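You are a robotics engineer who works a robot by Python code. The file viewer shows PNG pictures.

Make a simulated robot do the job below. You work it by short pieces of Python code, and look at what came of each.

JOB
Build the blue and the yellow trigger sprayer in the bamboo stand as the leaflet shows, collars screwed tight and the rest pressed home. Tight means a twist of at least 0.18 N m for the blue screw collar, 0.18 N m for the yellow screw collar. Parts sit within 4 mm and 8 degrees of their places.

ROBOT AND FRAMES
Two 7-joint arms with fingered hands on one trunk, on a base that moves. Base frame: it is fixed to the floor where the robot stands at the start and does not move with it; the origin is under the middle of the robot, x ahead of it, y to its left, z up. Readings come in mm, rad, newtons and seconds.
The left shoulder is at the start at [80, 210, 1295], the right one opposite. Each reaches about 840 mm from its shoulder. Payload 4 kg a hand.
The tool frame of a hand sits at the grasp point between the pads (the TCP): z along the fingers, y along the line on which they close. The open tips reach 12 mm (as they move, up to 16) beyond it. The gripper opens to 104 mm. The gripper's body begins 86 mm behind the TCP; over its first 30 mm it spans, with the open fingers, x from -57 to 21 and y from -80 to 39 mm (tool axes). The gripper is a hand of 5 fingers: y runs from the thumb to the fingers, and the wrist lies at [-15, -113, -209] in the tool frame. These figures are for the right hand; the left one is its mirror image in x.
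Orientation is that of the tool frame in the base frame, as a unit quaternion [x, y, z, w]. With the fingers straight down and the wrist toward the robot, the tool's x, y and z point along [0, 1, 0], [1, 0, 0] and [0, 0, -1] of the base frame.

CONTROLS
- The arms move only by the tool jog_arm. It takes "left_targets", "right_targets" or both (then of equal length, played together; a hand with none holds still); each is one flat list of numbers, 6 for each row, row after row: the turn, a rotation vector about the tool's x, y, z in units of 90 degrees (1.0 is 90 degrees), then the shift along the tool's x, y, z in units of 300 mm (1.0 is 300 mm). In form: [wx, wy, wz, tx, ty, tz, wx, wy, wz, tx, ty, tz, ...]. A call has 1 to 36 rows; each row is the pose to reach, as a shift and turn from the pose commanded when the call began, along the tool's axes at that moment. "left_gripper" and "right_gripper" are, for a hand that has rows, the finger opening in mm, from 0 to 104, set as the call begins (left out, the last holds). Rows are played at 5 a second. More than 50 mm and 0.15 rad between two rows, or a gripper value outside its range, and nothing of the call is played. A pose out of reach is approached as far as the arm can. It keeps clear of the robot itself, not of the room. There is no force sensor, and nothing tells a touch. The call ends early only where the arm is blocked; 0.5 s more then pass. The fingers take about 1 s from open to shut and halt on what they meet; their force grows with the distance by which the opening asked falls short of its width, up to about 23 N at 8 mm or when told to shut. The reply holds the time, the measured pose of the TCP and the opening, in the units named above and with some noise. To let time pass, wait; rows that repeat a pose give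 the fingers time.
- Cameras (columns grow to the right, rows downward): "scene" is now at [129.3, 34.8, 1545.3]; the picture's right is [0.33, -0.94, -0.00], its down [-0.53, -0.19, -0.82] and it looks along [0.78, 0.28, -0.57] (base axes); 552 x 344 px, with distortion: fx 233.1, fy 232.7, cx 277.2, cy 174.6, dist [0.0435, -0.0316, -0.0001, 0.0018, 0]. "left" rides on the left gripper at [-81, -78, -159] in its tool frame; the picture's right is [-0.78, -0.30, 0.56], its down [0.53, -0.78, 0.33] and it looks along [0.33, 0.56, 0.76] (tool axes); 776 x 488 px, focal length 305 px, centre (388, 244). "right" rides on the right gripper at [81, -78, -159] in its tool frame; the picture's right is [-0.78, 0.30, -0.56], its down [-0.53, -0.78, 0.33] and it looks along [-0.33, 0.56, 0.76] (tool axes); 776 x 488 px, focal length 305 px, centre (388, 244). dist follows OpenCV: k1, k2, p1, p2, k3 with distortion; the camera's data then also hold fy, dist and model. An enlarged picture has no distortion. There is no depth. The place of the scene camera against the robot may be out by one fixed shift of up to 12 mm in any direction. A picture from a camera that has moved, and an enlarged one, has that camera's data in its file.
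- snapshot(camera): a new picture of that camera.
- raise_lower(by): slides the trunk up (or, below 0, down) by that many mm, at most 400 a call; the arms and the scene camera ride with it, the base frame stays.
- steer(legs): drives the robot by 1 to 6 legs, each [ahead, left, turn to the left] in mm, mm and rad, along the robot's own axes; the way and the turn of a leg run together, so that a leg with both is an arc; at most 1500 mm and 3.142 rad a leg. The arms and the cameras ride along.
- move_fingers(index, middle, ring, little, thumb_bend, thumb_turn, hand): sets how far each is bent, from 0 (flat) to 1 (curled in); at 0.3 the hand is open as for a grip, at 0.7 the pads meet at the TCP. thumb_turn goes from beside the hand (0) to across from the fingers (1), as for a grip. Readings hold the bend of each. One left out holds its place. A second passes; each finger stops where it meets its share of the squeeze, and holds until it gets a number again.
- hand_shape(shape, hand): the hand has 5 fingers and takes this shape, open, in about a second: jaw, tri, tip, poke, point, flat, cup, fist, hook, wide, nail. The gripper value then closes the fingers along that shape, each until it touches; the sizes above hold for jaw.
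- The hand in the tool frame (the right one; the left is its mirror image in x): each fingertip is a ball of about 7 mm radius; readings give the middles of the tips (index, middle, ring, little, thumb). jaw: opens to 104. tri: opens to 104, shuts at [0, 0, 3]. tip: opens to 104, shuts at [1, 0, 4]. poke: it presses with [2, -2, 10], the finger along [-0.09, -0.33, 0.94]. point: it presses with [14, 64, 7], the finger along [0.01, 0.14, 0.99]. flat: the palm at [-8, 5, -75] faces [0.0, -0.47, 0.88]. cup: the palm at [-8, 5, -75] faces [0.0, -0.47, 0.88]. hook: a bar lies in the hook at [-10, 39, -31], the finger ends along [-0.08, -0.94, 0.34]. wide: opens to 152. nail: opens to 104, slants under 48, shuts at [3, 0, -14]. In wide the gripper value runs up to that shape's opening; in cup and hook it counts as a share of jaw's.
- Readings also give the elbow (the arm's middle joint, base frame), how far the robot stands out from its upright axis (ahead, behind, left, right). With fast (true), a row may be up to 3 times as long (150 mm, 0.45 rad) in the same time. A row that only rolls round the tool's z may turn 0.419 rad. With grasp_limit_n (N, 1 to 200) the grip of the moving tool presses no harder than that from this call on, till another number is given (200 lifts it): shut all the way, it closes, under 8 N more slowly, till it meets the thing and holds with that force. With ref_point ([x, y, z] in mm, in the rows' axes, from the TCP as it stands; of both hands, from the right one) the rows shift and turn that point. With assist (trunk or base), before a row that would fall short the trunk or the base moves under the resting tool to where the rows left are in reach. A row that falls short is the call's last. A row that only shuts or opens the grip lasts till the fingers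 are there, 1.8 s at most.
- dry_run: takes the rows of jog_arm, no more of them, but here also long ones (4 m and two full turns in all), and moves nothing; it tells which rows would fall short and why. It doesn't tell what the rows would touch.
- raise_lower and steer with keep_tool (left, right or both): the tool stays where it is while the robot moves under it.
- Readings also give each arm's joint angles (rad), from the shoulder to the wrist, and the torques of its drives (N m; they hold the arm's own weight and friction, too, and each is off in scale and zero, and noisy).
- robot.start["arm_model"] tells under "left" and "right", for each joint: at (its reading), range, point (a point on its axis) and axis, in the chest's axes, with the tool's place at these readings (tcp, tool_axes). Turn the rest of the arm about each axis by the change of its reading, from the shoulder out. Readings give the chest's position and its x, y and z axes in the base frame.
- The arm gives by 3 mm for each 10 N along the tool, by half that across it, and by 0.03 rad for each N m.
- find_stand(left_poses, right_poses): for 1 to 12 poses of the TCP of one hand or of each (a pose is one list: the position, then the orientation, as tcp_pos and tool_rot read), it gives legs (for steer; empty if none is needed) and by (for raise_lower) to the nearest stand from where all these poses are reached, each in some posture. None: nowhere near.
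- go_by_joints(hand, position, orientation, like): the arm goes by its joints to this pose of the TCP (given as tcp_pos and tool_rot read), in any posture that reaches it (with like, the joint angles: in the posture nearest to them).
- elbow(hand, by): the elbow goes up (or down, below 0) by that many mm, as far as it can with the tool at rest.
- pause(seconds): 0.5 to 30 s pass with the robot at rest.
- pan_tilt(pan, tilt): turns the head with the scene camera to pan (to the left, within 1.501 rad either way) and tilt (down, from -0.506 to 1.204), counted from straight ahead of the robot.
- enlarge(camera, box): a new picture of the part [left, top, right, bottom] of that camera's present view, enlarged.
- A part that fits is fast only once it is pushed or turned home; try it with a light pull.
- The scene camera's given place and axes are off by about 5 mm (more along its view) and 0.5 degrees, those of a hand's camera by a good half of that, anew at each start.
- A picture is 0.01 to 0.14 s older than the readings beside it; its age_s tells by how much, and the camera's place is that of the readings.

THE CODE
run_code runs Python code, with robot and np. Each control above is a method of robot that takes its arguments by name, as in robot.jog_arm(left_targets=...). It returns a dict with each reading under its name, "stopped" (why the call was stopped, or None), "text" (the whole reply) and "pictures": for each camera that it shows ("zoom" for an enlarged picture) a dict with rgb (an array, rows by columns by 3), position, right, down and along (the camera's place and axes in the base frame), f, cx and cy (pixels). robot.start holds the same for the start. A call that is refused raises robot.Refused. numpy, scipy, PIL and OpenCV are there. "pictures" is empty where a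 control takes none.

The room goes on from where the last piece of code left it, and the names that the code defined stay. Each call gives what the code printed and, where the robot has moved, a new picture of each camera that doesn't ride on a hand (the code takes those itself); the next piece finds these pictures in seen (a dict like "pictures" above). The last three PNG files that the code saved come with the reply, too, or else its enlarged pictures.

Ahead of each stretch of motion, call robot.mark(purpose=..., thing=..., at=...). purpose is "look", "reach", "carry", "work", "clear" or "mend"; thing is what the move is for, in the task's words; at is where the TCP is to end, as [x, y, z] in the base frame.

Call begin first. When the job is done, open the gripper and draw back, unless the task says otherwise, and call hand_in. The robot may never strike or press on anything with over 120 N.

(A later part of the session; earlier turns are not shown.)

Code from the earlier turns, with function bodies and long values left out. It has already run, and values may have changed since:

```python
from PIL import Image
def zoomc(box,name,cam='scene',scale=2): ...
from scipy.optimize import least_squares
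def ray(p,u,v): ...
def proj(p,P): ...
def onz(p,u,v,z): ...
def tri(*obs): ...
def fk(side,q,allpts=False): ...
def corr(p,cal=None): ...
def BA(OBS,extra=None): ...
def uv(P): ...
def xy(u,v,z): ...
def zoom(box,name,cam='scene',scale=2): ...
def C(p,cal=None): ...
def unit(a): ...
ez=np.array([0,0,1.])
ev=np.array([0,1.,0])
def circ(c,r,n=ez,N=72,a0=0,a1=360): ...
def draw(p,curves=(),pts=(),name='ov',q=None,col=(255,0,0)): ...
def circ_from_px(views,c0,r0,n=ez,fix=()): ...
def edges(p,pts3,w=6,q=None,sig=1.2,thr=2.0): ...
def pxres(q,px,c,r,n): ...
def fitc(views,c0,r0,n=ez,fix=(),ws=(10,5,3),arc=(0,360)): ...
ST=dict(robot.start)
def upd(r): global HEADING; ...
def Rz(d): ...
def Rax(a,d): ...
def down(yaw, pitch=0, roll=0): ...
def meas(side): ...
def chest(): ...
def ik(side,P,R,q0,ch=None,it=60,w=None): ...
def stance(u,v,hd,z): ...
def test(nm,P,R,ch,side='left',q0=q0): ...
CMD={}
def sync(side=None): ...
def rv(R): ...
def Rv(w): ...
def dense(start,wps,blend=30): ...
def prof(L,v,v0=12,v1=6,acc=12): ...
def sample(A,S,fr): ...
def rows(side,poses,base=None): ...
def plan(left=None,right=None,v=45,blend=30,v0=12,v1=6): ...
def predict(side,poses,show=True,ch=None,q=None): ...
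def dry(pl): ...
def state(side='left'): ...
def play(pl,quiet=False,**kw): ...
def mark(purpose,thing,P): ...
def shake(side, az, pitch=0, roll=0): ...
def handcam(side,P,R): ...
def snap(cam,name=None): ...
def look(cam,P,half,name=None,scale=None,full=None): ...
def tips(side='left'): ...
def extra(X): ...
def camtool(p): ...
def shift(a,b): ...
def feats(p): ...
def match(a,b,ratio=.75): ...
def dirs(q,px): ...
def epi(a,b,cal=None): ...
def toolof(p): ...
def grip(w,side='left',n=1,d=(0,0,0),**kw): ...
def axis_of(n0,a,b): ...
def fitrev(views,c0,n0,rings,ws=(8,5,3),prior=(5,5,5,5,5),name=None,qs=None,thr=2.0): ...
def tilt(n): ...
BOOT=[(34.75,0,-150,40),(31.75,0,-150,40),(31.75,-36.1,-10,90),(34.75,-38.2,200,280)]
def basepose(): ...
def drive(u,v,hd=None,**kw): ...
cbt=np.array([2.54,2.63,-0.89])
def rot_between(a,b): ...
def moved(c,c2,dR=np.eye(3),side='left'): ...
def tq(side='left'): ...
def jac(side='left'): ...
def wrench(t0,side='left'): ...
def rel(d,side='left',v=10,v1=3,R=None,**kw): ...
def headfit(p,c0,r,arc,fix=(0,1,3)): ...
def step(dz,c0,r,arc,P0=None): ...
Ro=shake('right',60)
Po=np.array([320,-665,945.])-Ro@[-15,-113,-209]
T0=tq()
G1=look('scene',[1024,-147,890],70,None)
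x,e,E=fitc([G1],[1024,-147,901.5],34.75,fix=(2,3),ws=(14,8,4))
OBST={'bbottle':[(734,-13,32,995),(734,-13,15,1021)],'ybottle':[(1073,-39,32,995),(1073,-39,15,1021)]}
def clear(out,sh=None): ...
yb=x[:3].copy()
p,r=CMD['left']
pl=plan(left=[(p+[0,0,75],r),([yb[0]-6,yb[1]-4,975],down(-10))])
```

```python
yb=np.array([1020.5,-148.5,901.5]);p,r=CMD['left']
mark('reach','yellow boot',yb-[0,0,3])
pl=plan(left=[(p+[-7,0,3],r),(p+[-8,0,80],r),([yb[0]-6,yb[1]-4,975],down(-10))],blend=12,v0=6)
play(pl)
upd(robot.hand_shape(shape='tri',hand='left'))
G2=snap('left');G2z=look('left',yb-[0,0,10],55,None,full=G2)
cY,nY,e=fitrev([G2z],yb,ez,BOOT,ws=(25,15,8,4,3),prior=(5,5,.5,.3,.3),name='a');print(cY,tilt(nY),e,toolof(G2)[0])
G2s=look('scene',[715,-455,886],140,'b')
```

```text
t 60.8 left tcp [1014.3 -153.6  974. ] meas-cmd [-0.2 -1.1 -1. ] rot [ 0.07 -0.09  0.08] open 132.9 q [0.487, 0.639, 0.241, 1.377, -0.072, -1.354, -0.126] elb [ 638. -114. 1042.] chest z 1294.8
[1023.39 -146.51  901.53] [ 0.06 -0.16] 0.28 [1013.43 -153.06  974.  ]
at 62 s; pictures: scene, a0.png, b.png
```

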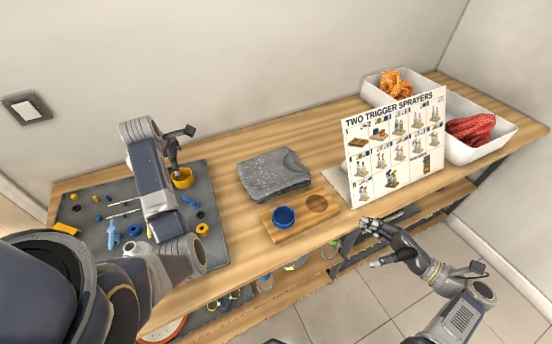

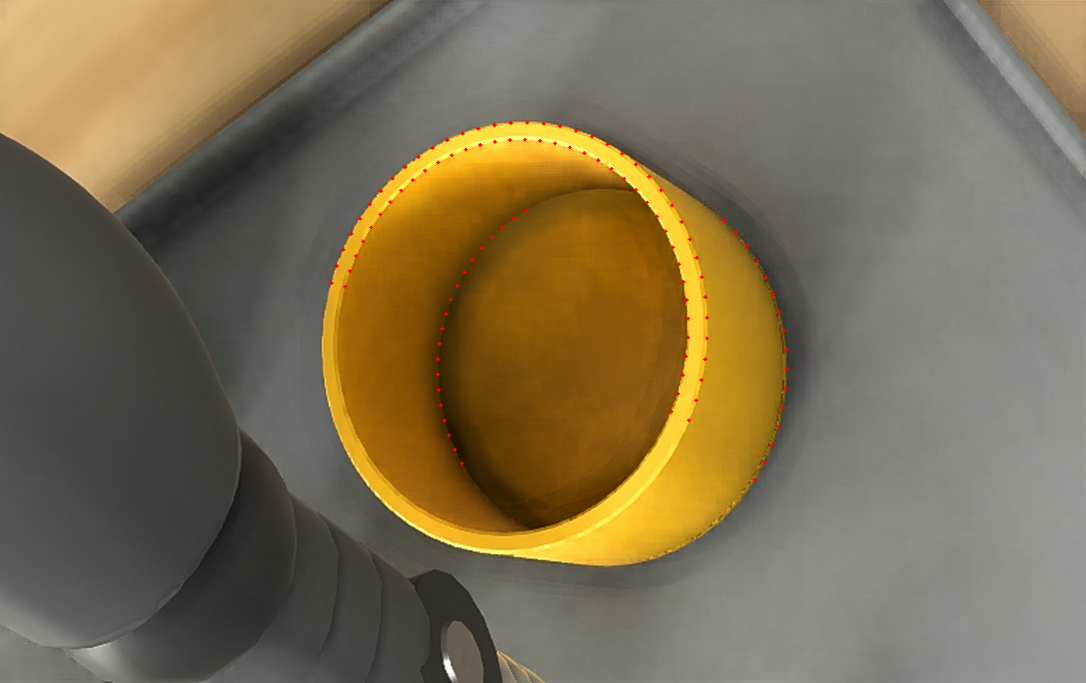

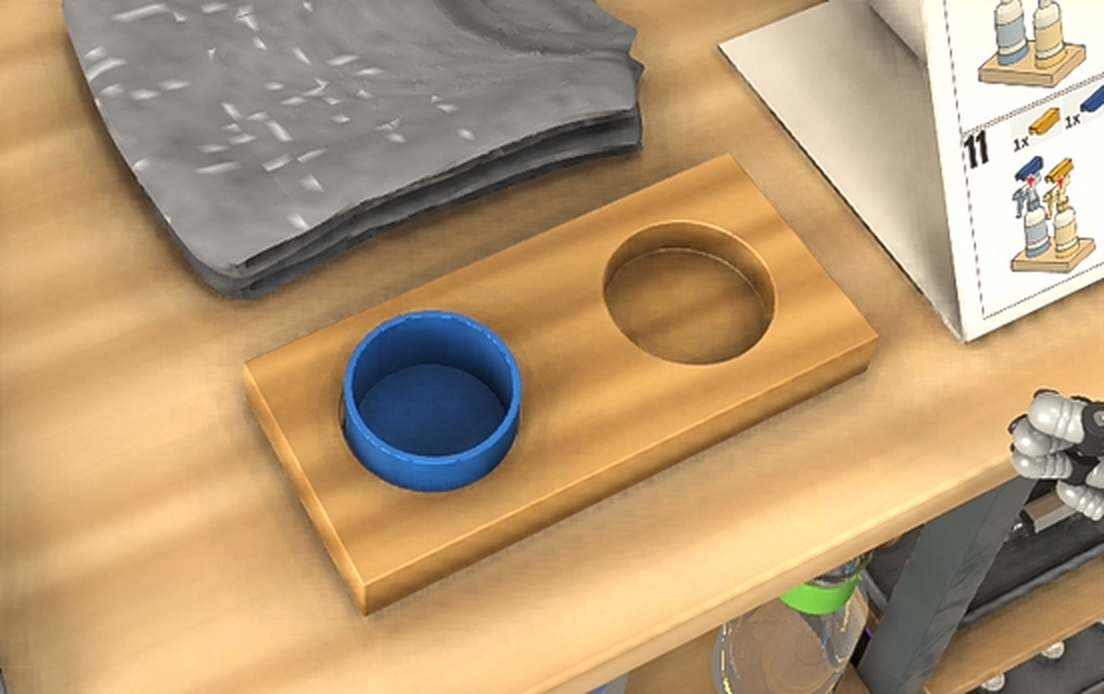

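```python
def aim(pic,Pt,Rt=None):
    """commanded pose that brings the TCP, as the picture's camera sees it, to Pt"""
    s=pic['cam'];P,R=toolof(pic);p,r=CMD[s]
    return (np.array(Pt,float)+(p-P),r if Rt is None else Rt)
g=aim(G2,cY-down(-10)@[1.5,2,0]+[0,0,-2])
play(plan(left=[(g[0]+[0,0,30],g[1]),g],v=30,blend=15),left_gripper=92)
grip(0,grasp_limit_n=18);print(ST['left_fingertips'])
hY,e,E=fitc([G2s],[715,-517,886],35.7,fix=(2,3),ws=(20,10,5,3));print(hY,e)
hB,e,E=fitc([G2s],[715,-393,906],34.75,fix=(2,3),ws=(20,10,5,3));print(hB,e)
mark('carry','yellow boot',[hY[0],hY[1],904])
p,r=CMD['left'];Rt=down(-35)
pl=plan(left=[(p+[0,0,90],r),(np.array([hY[0]+3,hY[1]+2,975])-Rt@cbt,Rt),(np.array([hY[0]+3,hY[1]+2,945])-Rt@cbt,Rt)],blend=25)
print(clear(predict('left',pl['left'])))
play(pl)
G3=snap('left');G3z=look('left',[hY[0],hY[1],900],70,'a',full=G3);G3r=look('right',[hY[0],hY[1],905],70,'b')
```

```text
t 63.1 left tcp [1023.  -149.6  900. ] meas-cmd [ 0.8 -2.6 -0.5] rot [ 0.07 -0.09  0.08] open 90.8 q [0.503, 0.569, 0.253, 1.22, -0.049, -1.131, -0.143] elb [ 620. -106. 1031.] chest z 1294.8
t 64.8 left tcp [1022.9 -149.4  900.2] meas-cmd [ 0.7 -2.4 -0.3] rot [ 0.07 -0.09  0.08] open 61.3 q [0.503, 0.569, 0.251, 1.222, -0.049, -1.131, -0.143] elb [ 620. -106. 1031.] chest z 1294.8
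[[-9.5, 38.7, 4.5], [8.6, 40.5, 4.0], [24.2, -7.8, -59.3], [35.5, -7.6, -66.5], [-0.5, -37.3, 2.9]]
[ 713.24 -518.4   886.     35.7 ] 0.43
[ 712.99 -396.97  906.     34.75] 1.73
  0 err 0 [ 0.51  0.59  0.25  1.23 -0.05 -1.16 -0.15] elb [ 626. -105. 1034.] wr [ 913. -113. 1122.]
  4 err 0 [ 0.39  0.59  0.2   1.49 -0.08 -1.43 -0.07] elb [ 622. -121. 1035.] wr [ 872. -158. 1197.]
  8 err 0 [ 0.08  0.45  0.06  1.68 -0.17 -1.49  0.2 ] elb [ 569. -133. 1016.] wr [ 766. -278. 1191.]
  12 err 0 [-0.22  0.51 -0.1   1.56 -0.27 -1.51  0.49] elb [ 555. -168. 1024.] wr [ 664. -397. 1185.]
  16 err 0 [-0.32  0.53 -0.15  1.41 -0.3  -1.41  0.61] elb [ 547. -179. 1027.] wr [ 628. -440. 1153.]
(39, 'bbottle', 0)
t 69.3 left tcp [ 712.2 -519.3  945.1] meas-cmd [-0.4 -2.4  1. ] rot [0.21 0.09 0.04] open 58.6 q [-0.325, 0.532, -0.148, 1.417, -0.3, -1.419, 0.611] elb [ 546. -176. 1025.] chest z 1294.3
at 69 s; pictures: scene, a.png, b.png
```

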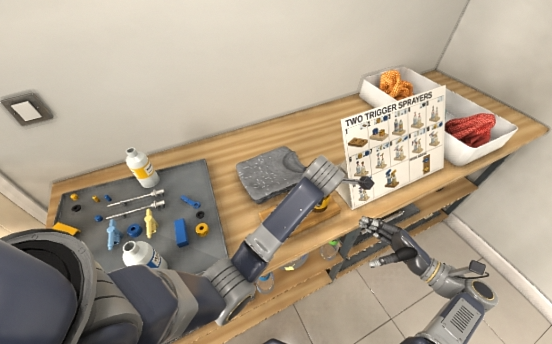

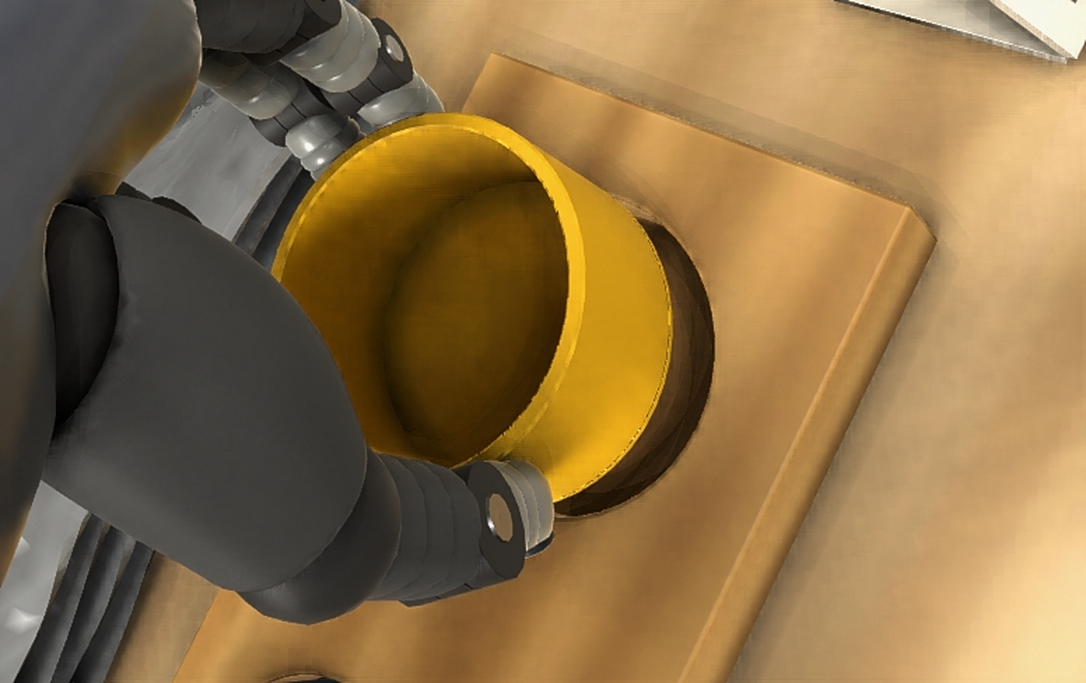

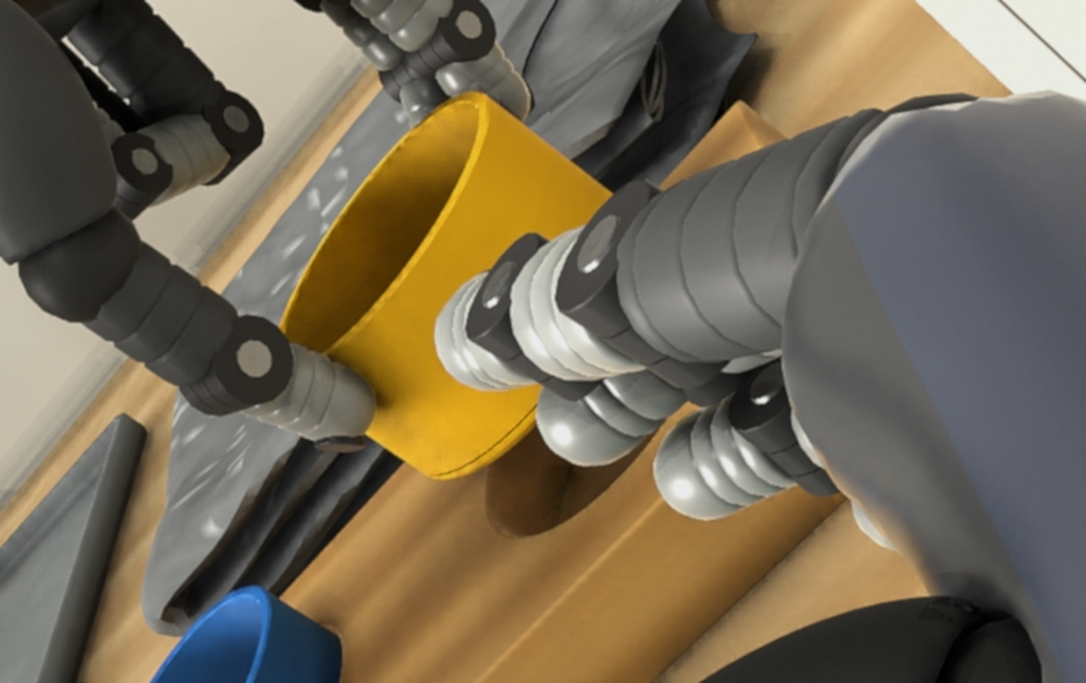

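```python
def camang(q,c,n):
    n=unit(n);a=np.cross(ev,n) if abs(n[1])<.9 else np.cross(n,ez);a=unit(a);b=np.cross(n,a);d=q['position']-c
    return np.degrees(np.arctan2(d@b,d@a))
def relr(rings,p,c,n=ez,i=None):
    t=camang(C(p),np.array(c,float),n);return [(g[0],g[1],g[2]+t,g[3]+t)+(((i,),) if i is not None else ()) for g in rings]
BOOTR=[(34.75,0,-8,175),(31.75,0,-8,175),(31.75,-36.1,132,232),(34.75,-38.2,-18,62)]
P,R=toolof(G3);c0=P+R@[2.5,3.5,-1.5]
cY,nY,e=fitrev([G3z],c0,ez,relr(BOOTR,G3z,c0),ws=(14,8,4,3));print(cY,tilt(nY),e,R.T@(cY-P),cY-40*nY)
h0=np.array([716,-516,886.]);t=camang(C(G3z),h0,ez)
h,e,E=fitc([G3z],h0,35.7,fix=(2,3),ws=(16,8,4,3),arc=(t-40,t+80));print(h,e)
draw(G3z,[circ(h[:3],h[3]),circ(cY,34.75,nY),circ(cY-38.2*nY,34.75,nY)],name='a');
```

```text
[ 716.91 -517.68  945.24] [-0.08 -0.11] 0.34 [ 1.27  4.69 -1.08] [ 716.97 -517.6   905.24]
[ 717.22 -517.71  886.     35.7 ] 0.13
at 69 s; pictures: a.png
```

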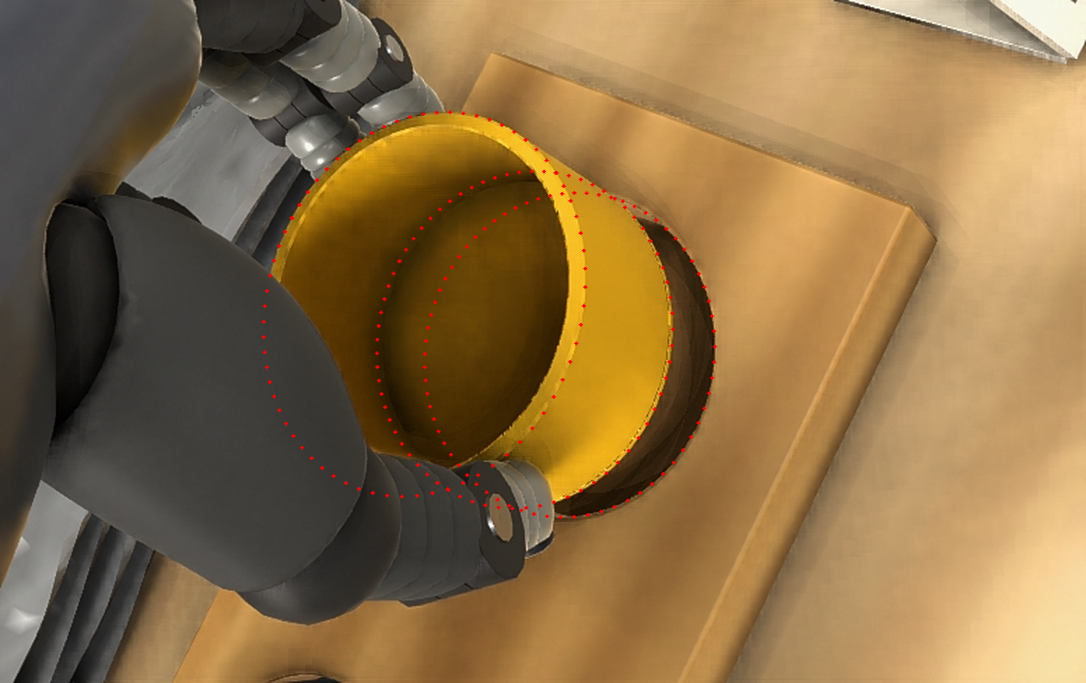

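```python
mark('work','yellow boot',CMD['left'][0]-[0,0,39])
rel([.2,-.1,-35],v=12,v1=5);T0=tq();z0=CMD['left'][0][2]
rel([0,0,-18],v=5);print(wrench(T0))
G4=look('right',[717,-517,905],60,None)
rel([0,0,16.5],v=8);print(wrench(T0))
G5=look('right',[717,-517,905],60,None)
Image.fromarray(np.hstack([G4['rgb'][100:600,250:800],G5['rgb'][100:600,250:800]])).save('a.png')
```

```text
t 70.5 left tcp [ 712.4 -516.8  907.8] meas-cmd [-0.5  0.2 -1.3] rot [ 0.26 -0.01  0.04] open 58.8 q [-0.323, 0.487, -0.152, 1.358, -0.312, -1.321, 0.644] elb [ 541. -169. 1021.] chest z 1294.4
t 71.5 left tcp [ 714.3 -518.3  901.3] meas-cmd [ 1.4 -1.3 10.2] rot [-0.48 -0.33 -0.05] open 58.3 q [-0.321, 0.48, -0.152, 1.333, -0.318, -1.276, 0.658] elb [ 543. -166. 1020.] chest z 1294.7
(array([  1.8,  -5.4, -17.2]), array([  2.87,  -8.66, -16.65,   0.77,   0.27,   0.16]), array([-0.69, -5.85, -0.18, -6.2 ,  1.02, -0.53, -0.04]))
t 72.6 left tcp [ 713.1 -519.1  908.3] meas-cmd [ 0.3 -2.   0.7] rot [-0.06 -0.15  0.04] open 57.7 q [-0.323, 0.487, -0.15, 1.353, -0.312, -1.311, 0.646] elb [ 538. -167. 1018.] chest z 1295.3
(array([ 0.1, -0.9,  0.9]), array([ 0.69, -4.19,  1.36,  0.74,  0.18,  0.28]), array([-0.66,  1.5 ,  0.02,  0.25,  0.  ,  0.25,  0.07]))
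at 73 s; pictures: scene, a.png
```

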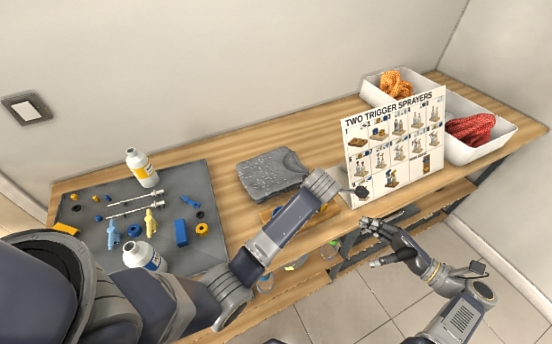

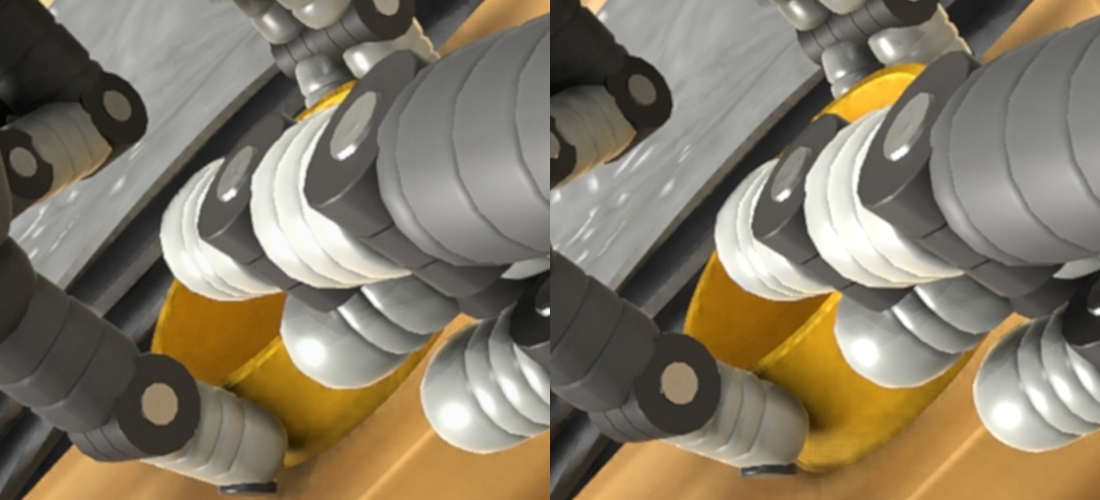

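```python
rel([0,0,-3.5],v=4,quiet=True)
mark('clear','yellow boot',CMD['left'][0]+[0,0,60])
grip(88)
ch=chest()
q0=ST['left_joint angles']
for dz in (0,80,150):
    c2=(ch[0]+[0,0,dz],ch[1]);print('trunk',dz)
    for yaw in (10,-20,-50): test('bb%d'%yaw,[734,-13,1010],down(yaw),c2,q0=[.8,.4,.2,2,0,-1.8,0])
    test('bb up',[734,-13,1075],down(-20),c2,q0=[.8,.4,.2,2,0,-1.8,0])
    test('B hover',[715,-394,1075],down(-45),c2,q0=q0)
    test('ybot',[1073,-39,1010],down(0),c2,q0=[.8,.8,.2,1,0,-1.3,0])
G6=look('scene',[734,-13,960],110,'a');G7=look('scene',[1073,-39,940],110,'b')
```

```text
t 74.6 left tcp [ 713.8 -519.4  904.5] meas-cmd [ 1.  -2.3  0.4] rot [-0.11 -0.05  0.04] open 86.4 q [-0.323, 0.485, -0.152, 1.344, -0.316, -1.3, 0.651] elb [ 541. -169. 1020.] chest z 1295.4
trunk 0
bb10       err 0 [ 0.83 -0.15  0.24  2.46  0.1  -1.67 -0.06] elbow [ 418.  -69. 1002.] wrist [ 620.  -18. 1219.]
bb-20      err 0 [ 1.01  0.    0.36  2.34  0.54 -1.88 -0.65] elbow [466. -72. 996.] wrist [ 633.   40. 1219.]
bb-50      err 66 [ 1.75  0.06 -0.42  2.15  0.72 -1.88 -1.05] elbow [476. -56. 995.] wrist [ 674.   59. 1189.]
bb up      err 49 [ 1.81  0.16 -0.5   2.4   0.6  -1.92 -0.45] elbow [489. -31. 997.] wrist [ 631.   29. 1255.]
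B hover    err 0 [-0.14  0.54 -0.06  1.99 -0.09 -1.89  0.14] elbow [ 565. -169. 1028.] wrist [ 645. -303. 1284.]
ybot       err 0 [ 0.79  0.85  0.13  1.13 -0.02 -1.33 -0.13] elbow [ 694.  -62. 1083.] wrist [ 960.  -24. 1219.]
trunk 80
bb10       err 0 [ 0.79 -0.41  0.22  2.28  0.1  -1.24 -0.01] elbow [ 344.  -66. 1108.] wrist [ 620.  -18. 1219.]
bb-20      err 0 [ 0.95 -0.25  0.36  2.19  0.56 -1.49 -0.76] elbow [ 391.  -84. 1090.] wrist [ 633.   40. 1219.]
bb-50      err 0 [ 1.05 -0.02  0.37  2.02  0.69 -1.88 -1.26] elbow [ 461.  -75. 1076.] wrist [ 673.   84. 1219.]
bb up      err 0 [ 1.   -0.06  0.36  2.32  0.54 -1.8  -0.67] elbow [ 448.  -76. 1077.] wrist [ 633.   40. 1284.]
B hover    err 0 [-0.13  0.3  -0.08  1.94 -0.1  -1.6   0.17] elbow [ 526. -114. 1083.] wrist [ 645. -303. 1284.]
ybot       err 0 [ 0.79  0.75  0.14  1.02 -0.01 -1.12 -0.14] elbow [ 671.  -63. 1142.] wrist [ 960.  -24. 1219.]
trunk 150
bb10       err 0 [ 0.78 -0.49  0.19  2.08  0.08 -0.96  0.02] elbow [ 324.  -64. 1190.] wrist [ 620.  -18. 1219.]
bb-20      err 0 [ 0.89 -0.36  0.35  2.    0.59 -1.21 -0.84] elbow [ 362.  -81. 1171.] wrist [ 633.   40. 1219.]
bb-50      err 0 [ 1.   -0.12  0.4   1.85  0.69 -1.64 -1.39] elbow [ 430.  -80. 1150.] wrist [ 673.   84. 1219.]
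bb up      err 0 [ 0.95 -0.26  0.36  2.18  0.56 -1.47 -0.76] elbow [ 388.  -84. 1161.] wrist [ 633.   40. 1284.]
B hover    err 0 [-0.12  0.15 -0.09  1.83 -0.11 -1.35  0.19] elbow [ 499.  -80. 1146.] wrist [ 645. -303. 1284.]
ybot       err 0 [ 0.79  0.71  0.15  0.85 -0.   -0.91 -0.15] elbow [ 662.  -62. 1205.] wrist [ 960.  -24. 1219.]
at 75 s; pictures: scene, a.png, b.png
```

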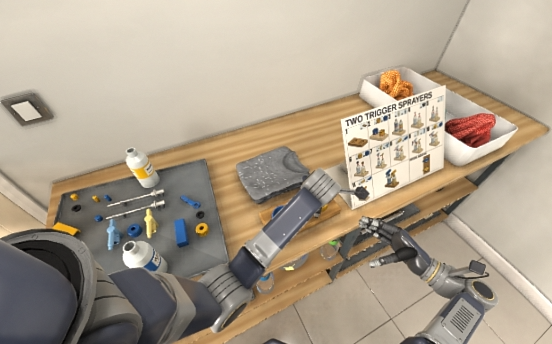

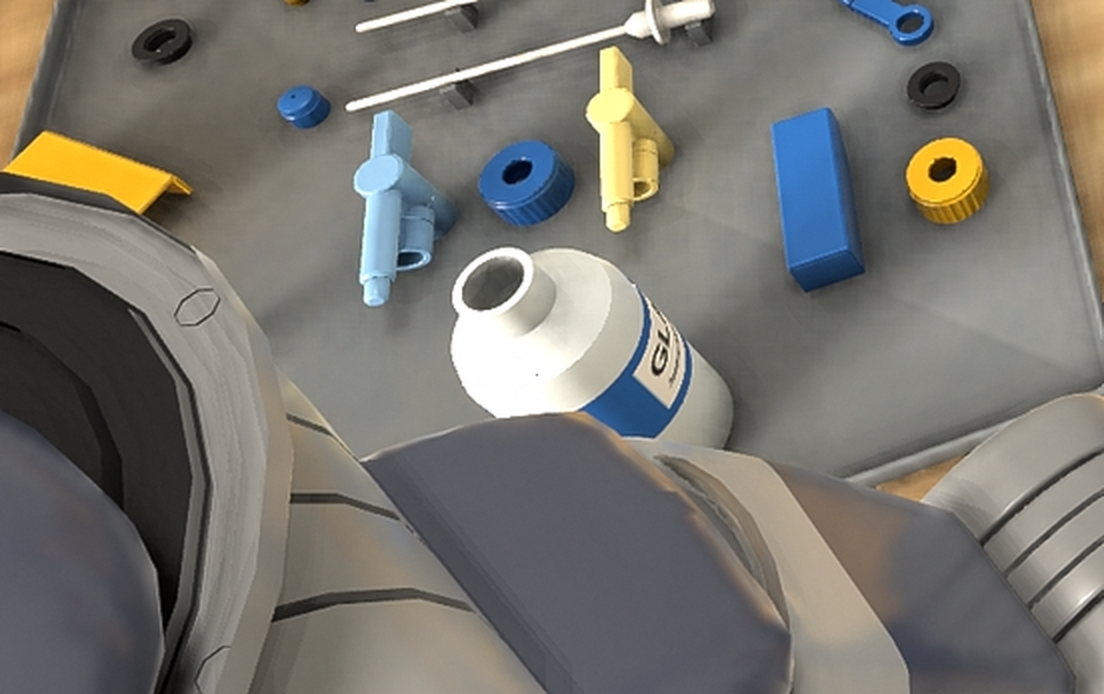

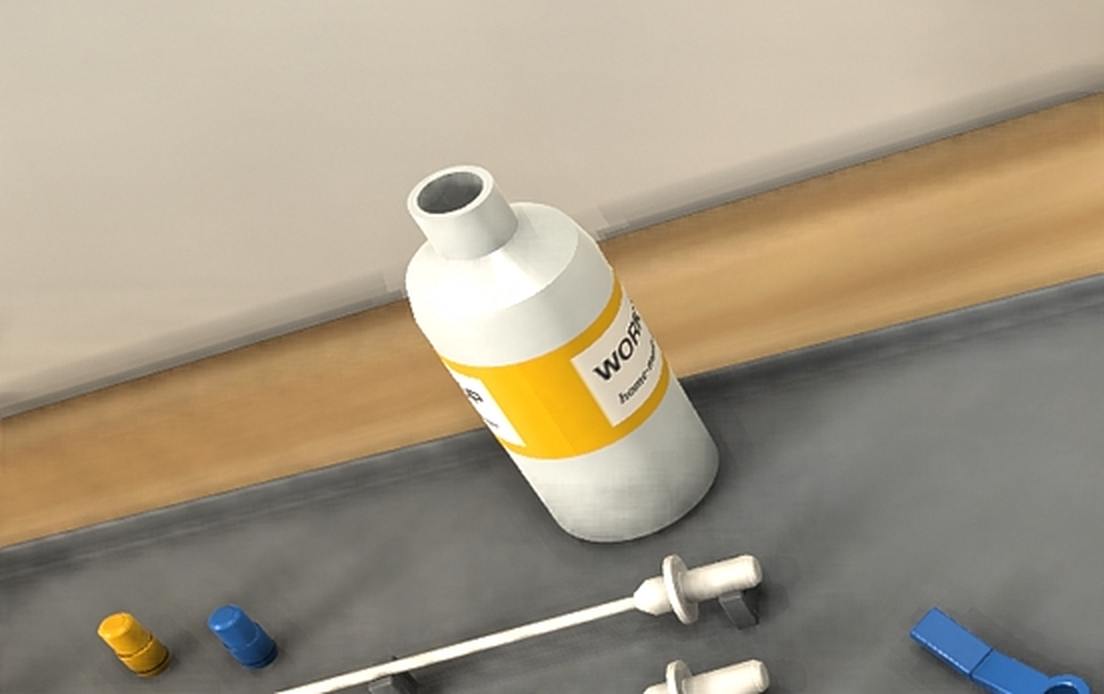

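```python
def trunk(by,**kw):
    off={s:(CMD[s][0]-meas(s)[0]) for s in CMD};z0=ST['chest position'][2]
    r=upd(robot.raise_lower(by=by,**kw));dz=ST['chest position'][2]-z0
    for s in CMD:
        if kw.get('keep_tool') not in (s,'both'): CMD[s]=(CMD[s][0]+[0,0,by],CMD[s][1])
    print('trunk moved',dz,{s:(meas(s)[0]-CMD[s][0]).round(1) for s in CMD});return r
trunk(80)
mb,e,E=fitc([G6],[734,-13,1019.4],14,fix=(2,),ws=(14,8,4));print(mb,e)
my,e,E=fitc([G7],[1071,-39,1019.4],14,fix=(2,),ws=(14,8,4));print(my,e)
mark('reach','blue bottle',[734,-13,1012])
pl=plan(left=[([730,-330,1060],down(-30)),([732,-16,1062],down(0))],blend=60)
print(clear(predict('left',pl['left'])))
play(pl,left_gripper=60)
H1=snap('left','a');H1z=look('left',[734,-13,990],65,'b',full=H1)
```

```text
trunk moved 80.0 {'left': array([ 0.8, -2.1, -0.1]), 'right': array([-1.7,  1.6,  1. ])}
[ 733.4   -14.19 1019.4    11.94] 0.72
[1070.92  -39.72 1019.4    10.31] 0.08
  0 err 0 [-0.28  0.46 -0.18  1.39 -0.3  -1.32  0.64] elb [ 541. -159. 1098.] wr [ 629. -429. 1198.]
  3 err 0 [-0.18  0.29 -0.14  1.74 -0.28 -1.46  0.5 ] elb [ 522. -113. 1082.] wr [ 634. -348. 1232.]
  6 err 0 [-0.03  0.06 -0.03  2.14 -0.22 -1.59  0.3 ] elb [ 482.  -59. 1075.] wr [ 635. -230. 1269.]
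  9 err 0 [ 0.18 -0.22  0.19  2.38 -0.07 -1.52  0.17] elb [ 410.  -15. 1087.] wr [ 624. -119. 1270.]
  12 err 0 [ 0.41 -0.32  0.51  2.42  0.23 -1.48 -0.06] elb [ 374.  -29. 1097.] wr [ 619.  -28. 1271.]
  14 err 0 [ 0.47 -0.3   0.62  2.39  0.31 -1.5  -0.15] elb [ 379.  -39. 1094.] wr [ 619.   -1. 1271.]
(148, 'bbottle', 3)
t 80.3 left tcp [ 733.1  -19.4 1063.5] meas-cmd [ 1.1 -3.4  1.5] rot [ 0.29 -0.51 -0.11] open 58.7 q [0.464, -0.321, 0.606, 2.409, 0.304, -1.484, -0.127] elb [ 376.  -36. 1095.] chest z 1374.1
at 80 s; pictures: scene, a.png, b.png
```

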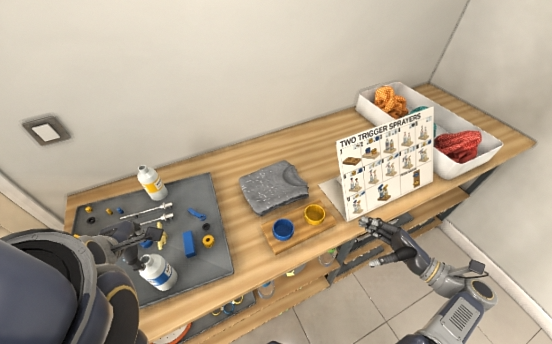

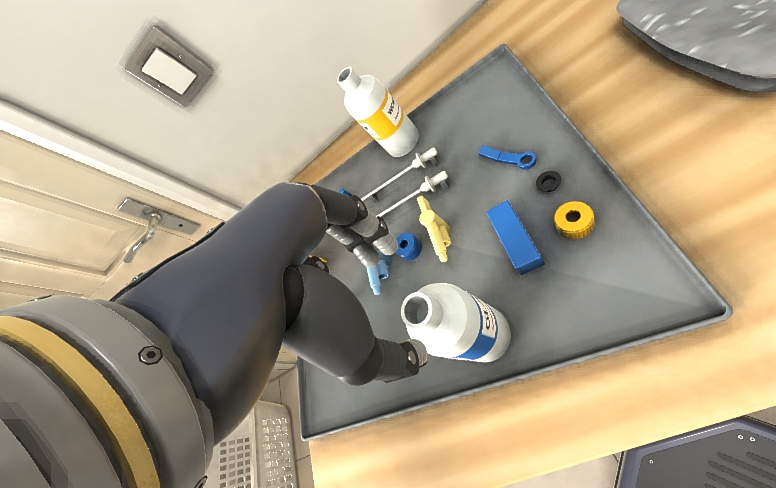

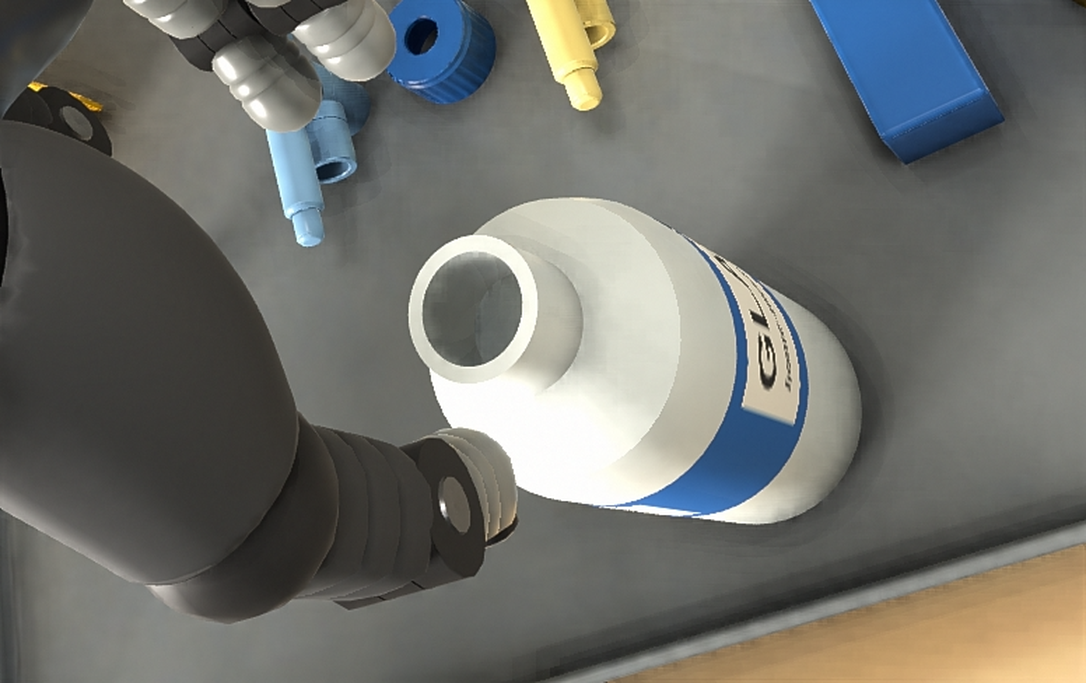

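```python
mi,e=circ_from_px([(H1z,[(478,251),(440,270),(423,315),(440,358),(470,367),(505,348),(522,303),(508,263)])],[734,-13,1019.4],10.3,fix=(2,))
mi,e,E=fitc([H1z],mi[:3],mi[3],fix=(2,),ws=(4,3));print(mi,e)
mo,e,E=fitc([H1z],mi[:3],13.3,fix=(2,),ws=(5,3));print(mo,e)
def zfrom(p,c,r,px,n=ez):
    q=C(p);px=np.array(px,float)
    s=least_squares(lambda x:pxres(q,px,np.array(c)+x[0]*n,x[1] if r is None else r,n),[-50.,25.]);return s.x,np.abs(s.fun).max()
print('neck base',zfrom(H1z,mi[:3],mo[3],[(582,320),(570,275),(560,375)]))
print('cone',zfrom(H1z,mi[:3],None,[(680,330),(665,260),(665,410),(600,472),(620,212)]))
print('label top',zfrom(H1z,mi[:3],None,[(737,350),(725,290),(720,425),(660,492),(610,506),(690,240)]))
print('label bot',zfrom(H1z,mi[:3],31.2,[(808,385),(795,330),(790,455),(740,505)]))
print('base',zfrom(H1z,mi[:3],31.2,[(861,410),(850,350),(845,470),(800,516)]))
H1a=zoom([470,130,610,250],'a','left',1.4)
H1s=look('scene',[715,-455,900],125,'b')
```

```text
[ 735.62  -13.69 1019.4    10.36] 0.11
[ 735.66  -13.69 1019.4    13.39] 0.11
neck base (array([-59.86,  25.  ]), np.float64(27.448443904754853))
cone (array([-29.51,  28.57]), np.float64(1.990975042053466))
label top (array([-51.73,  31.51]), np.float64(0.8964646476368829))
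label bot (array([-101.61,   25.  ]), np.float64(0.830905511073802))
base (array([-150.,   25.]), np.float64(4.011532412256773))
at 80 s; pictures: a.png, b.png
```

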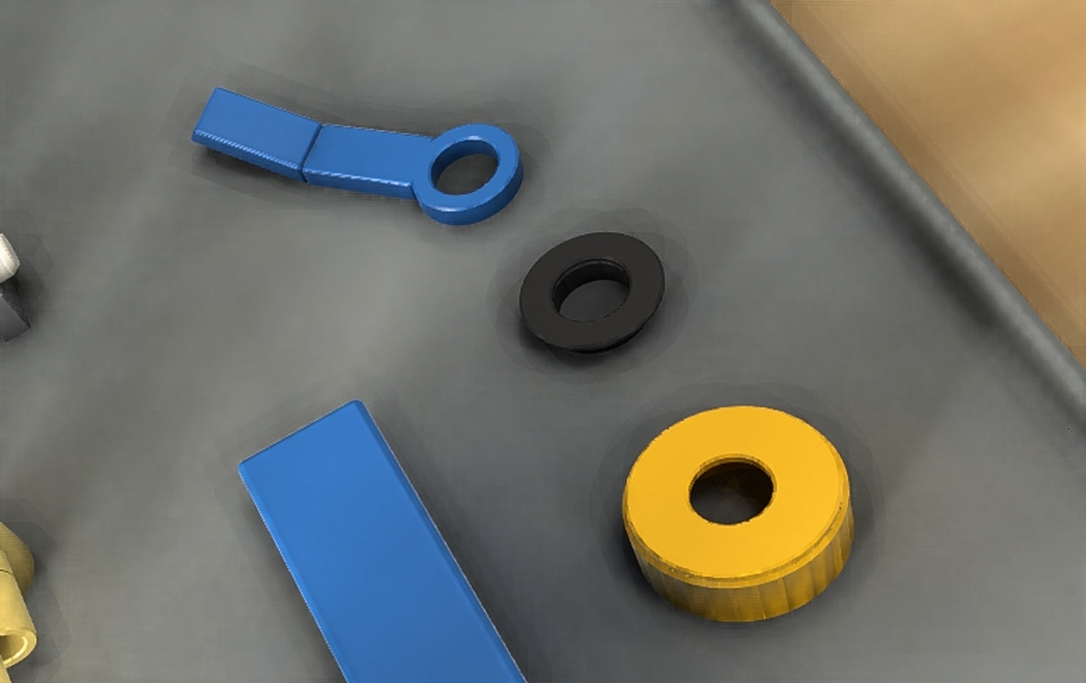

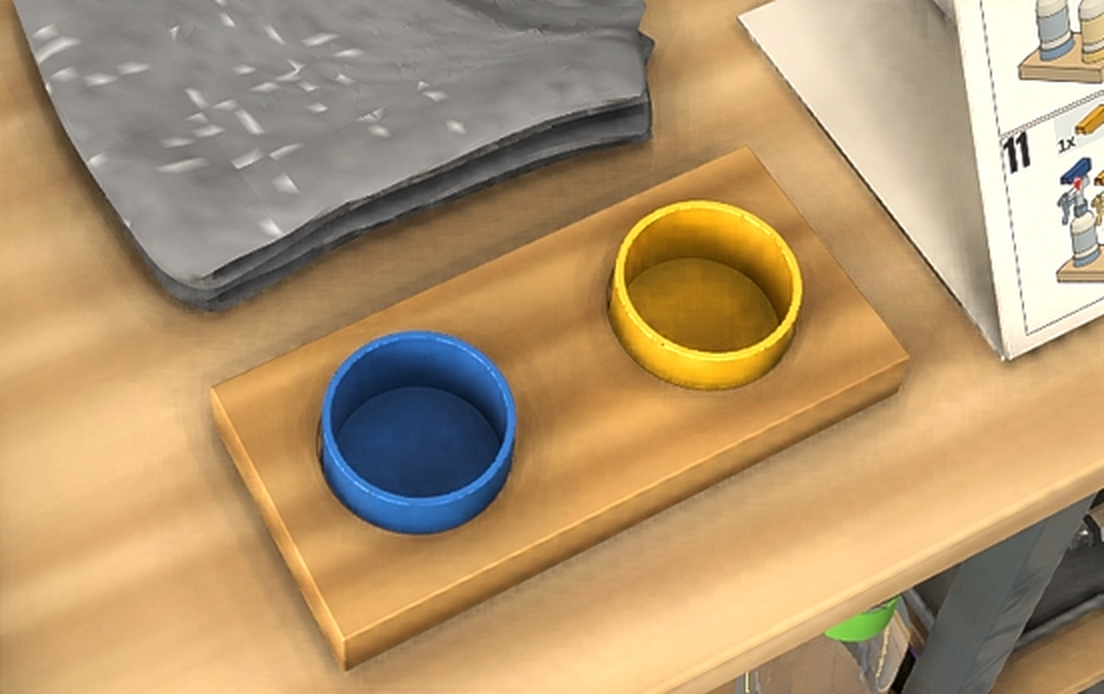

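```python
BOT=[(10.36,0,-180,180),(13.4,0,-120,120),(31.5,-51.7,-60,60),(31.5,-102.3,-60,60)]
g=aim(H1,np.array([mi[0],mi[1],1013])-down(0)@[1.5,2.5,0])
play(plan(left=[(g[0]+[0,0,25],g[1]),g],v=25,blend=12))
grip(0,grasp_limit_n=200);print(ST['left_fingertips'])
H2=snap('left');H2z=look('left',[734,-13,985],65,'a',full=H2);P,R=toolof(H2)
c,n,e=fitrev([H2z],mi[:3],ez,relr(BOT,H2z,mi[:3]),ws=(16,8,4,3),prior=(3,3,1,3,3),name='b');print(c,tilt(n),e,R.T@(c-P))
hB,e,E=fitc([H1s],[713,-395,906],34.75,fix=(2,3),ws=(10,5,3));print(hB,e)
print(fitc([H1s],hB[:3],31.75,fix=(2,3),ws=(6,3))[:2])
```

```text
t 81.4 left tcp [ 732.4  -14.8 1012.1] meas-cmd [-0.2 -3.2  0.2] rot [-0.01 -0.16 -0.11] open 58.8 q [0.483, -0.461, 0.531, 2.285, 0.311, -1.227, -0.117] elb [ 339.  -26. 1116.] chest z 1374.1
t 83.7 left tcp [ 732.4  -14.8 1012.2] meas-cmd [-0.2 -3.2  0.3] rot [-0.01 -0.16 -0.11] open 16.8 q [0.483, -0.463, 0.531, 2.286, 0.311, -1.225, -0.117] elb [ 339.  -26. 1116.] chest z 1374.1
[[-8.2, 13.8, 4.6], [10.0, 13.2, 3.9], [24.8, -7.4, -60.0], [36.1, -6.7, -67.1], [-0.6, -18.0, 3.1]]
[ 734.39  -12.99 1018.22] [1.   0.23] 0.19 [ 0.35  2.02 -6.66]
[ 712.95 -397.01  906.     34.75] 1.44
(array([ 712.64, -397.32,  906.  ,   31.75]), 1.36)
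at 84 s; pictures: scene, a.png, b0.png
```

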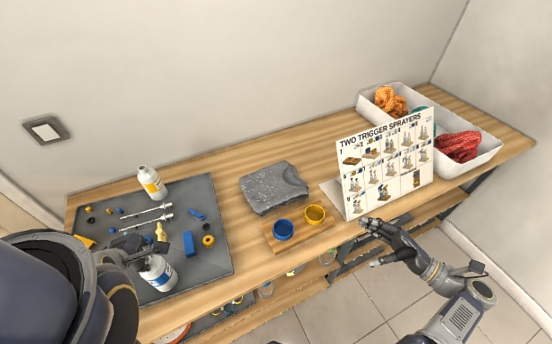

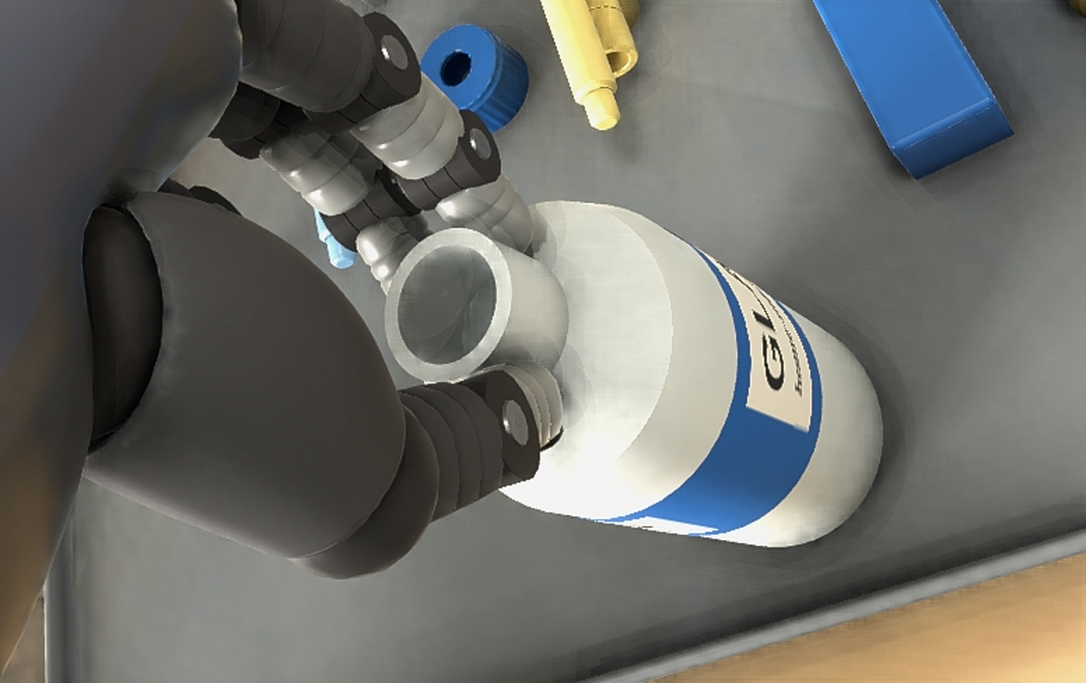

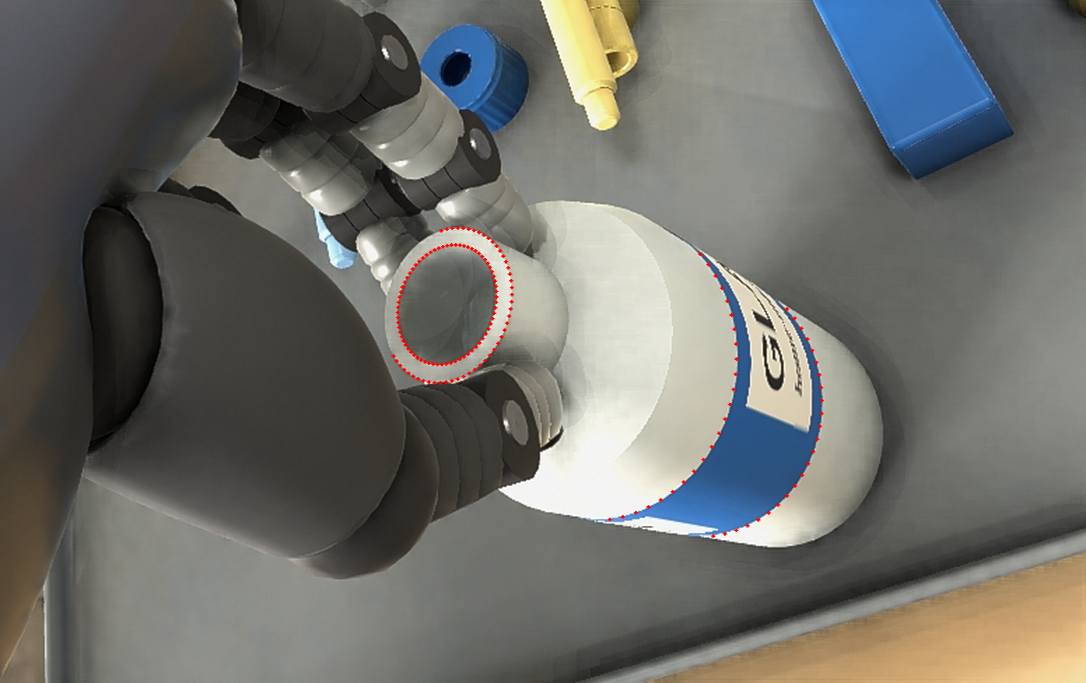

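```python
cbo=R.T@(c-P);Rt=down(-45);p,r=CMD['left']
mark('carry','blue bottle',[716,-395,1021])
tg=np.array([716.5,-395.5,1077])-Rt@cbo
pl=plan(left=[(p+[0,0,72],r),(tg+[0,0,8],Rt),(tg,Rt)],blend=20,v=40)
predict('left',pl['left']);sync_err=meas('left')[0]-CMD['left'][0]
pl=plan(left=[(p+[0,0,72],r),(tg-sync_err+[0,0,8],Rt),(tg-sync_err,Rt)],blend=20,v=40)
play(pl)
H3=snap('left');H3z=look('left',[716,-395,965],75,'a',full=H3);H3s=look('scene',[716,-395,950],90,'b');H3r=look('right',[716,-395,970],100,'c')
```

```text
0 err 0 [ 0.48 -0.42  0.56  2.31  0.32 -1.3  -0.13] elb [ 348.  -28. 1107.] wr [ 619.    3. 1233.]
  3 err 0 [ 0.38 -0.23  0.58  2.46  0.25 -1.62 -0.11] elb [ 401.  -36. 1086.] wr [ 619.  -26. 1293.]
  6 err 0 [ 0.11 -0.15  0.25  2.42 -0.03 -1.64  0.1 ] elb [ 430.  -24. 1080.] wr [ 623. -119. 1291.]
  9 err 0 [-0.08  0.09  0.06  2.21 -0.14 -1.67  0.17] elb [ 486.  -65. 1074.] wr [ 632. -215. 1289.]
  12 err 0 [-0.17  0.29 -0.02  1.97 -0.12 -1.62  0.17] elb [ 522. -113. 1081.] wr [ 644. -295. 1287.]
  13 err 0 [-0.17  0.29 -0.03  1.93 -0.11 -1.59  0.17] elb [ 522. -114. 1081.] wr [ 645. -303. 1279.]
t 87.3 left tcp [ 715.5 -394.3 1070.1] meas-cmd [ 0.4 -3.2  0.1] rot [ 0.14 -0.07  0.34] open 15.9 q [-0.166, 0.286, -0.045, 1.941, -0.119, -1.593, 0.173] elb [ 522. -113. 1083.] chest z 1375.3
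at 87 s; pictures: scene, a.png, b.png, c.png
```

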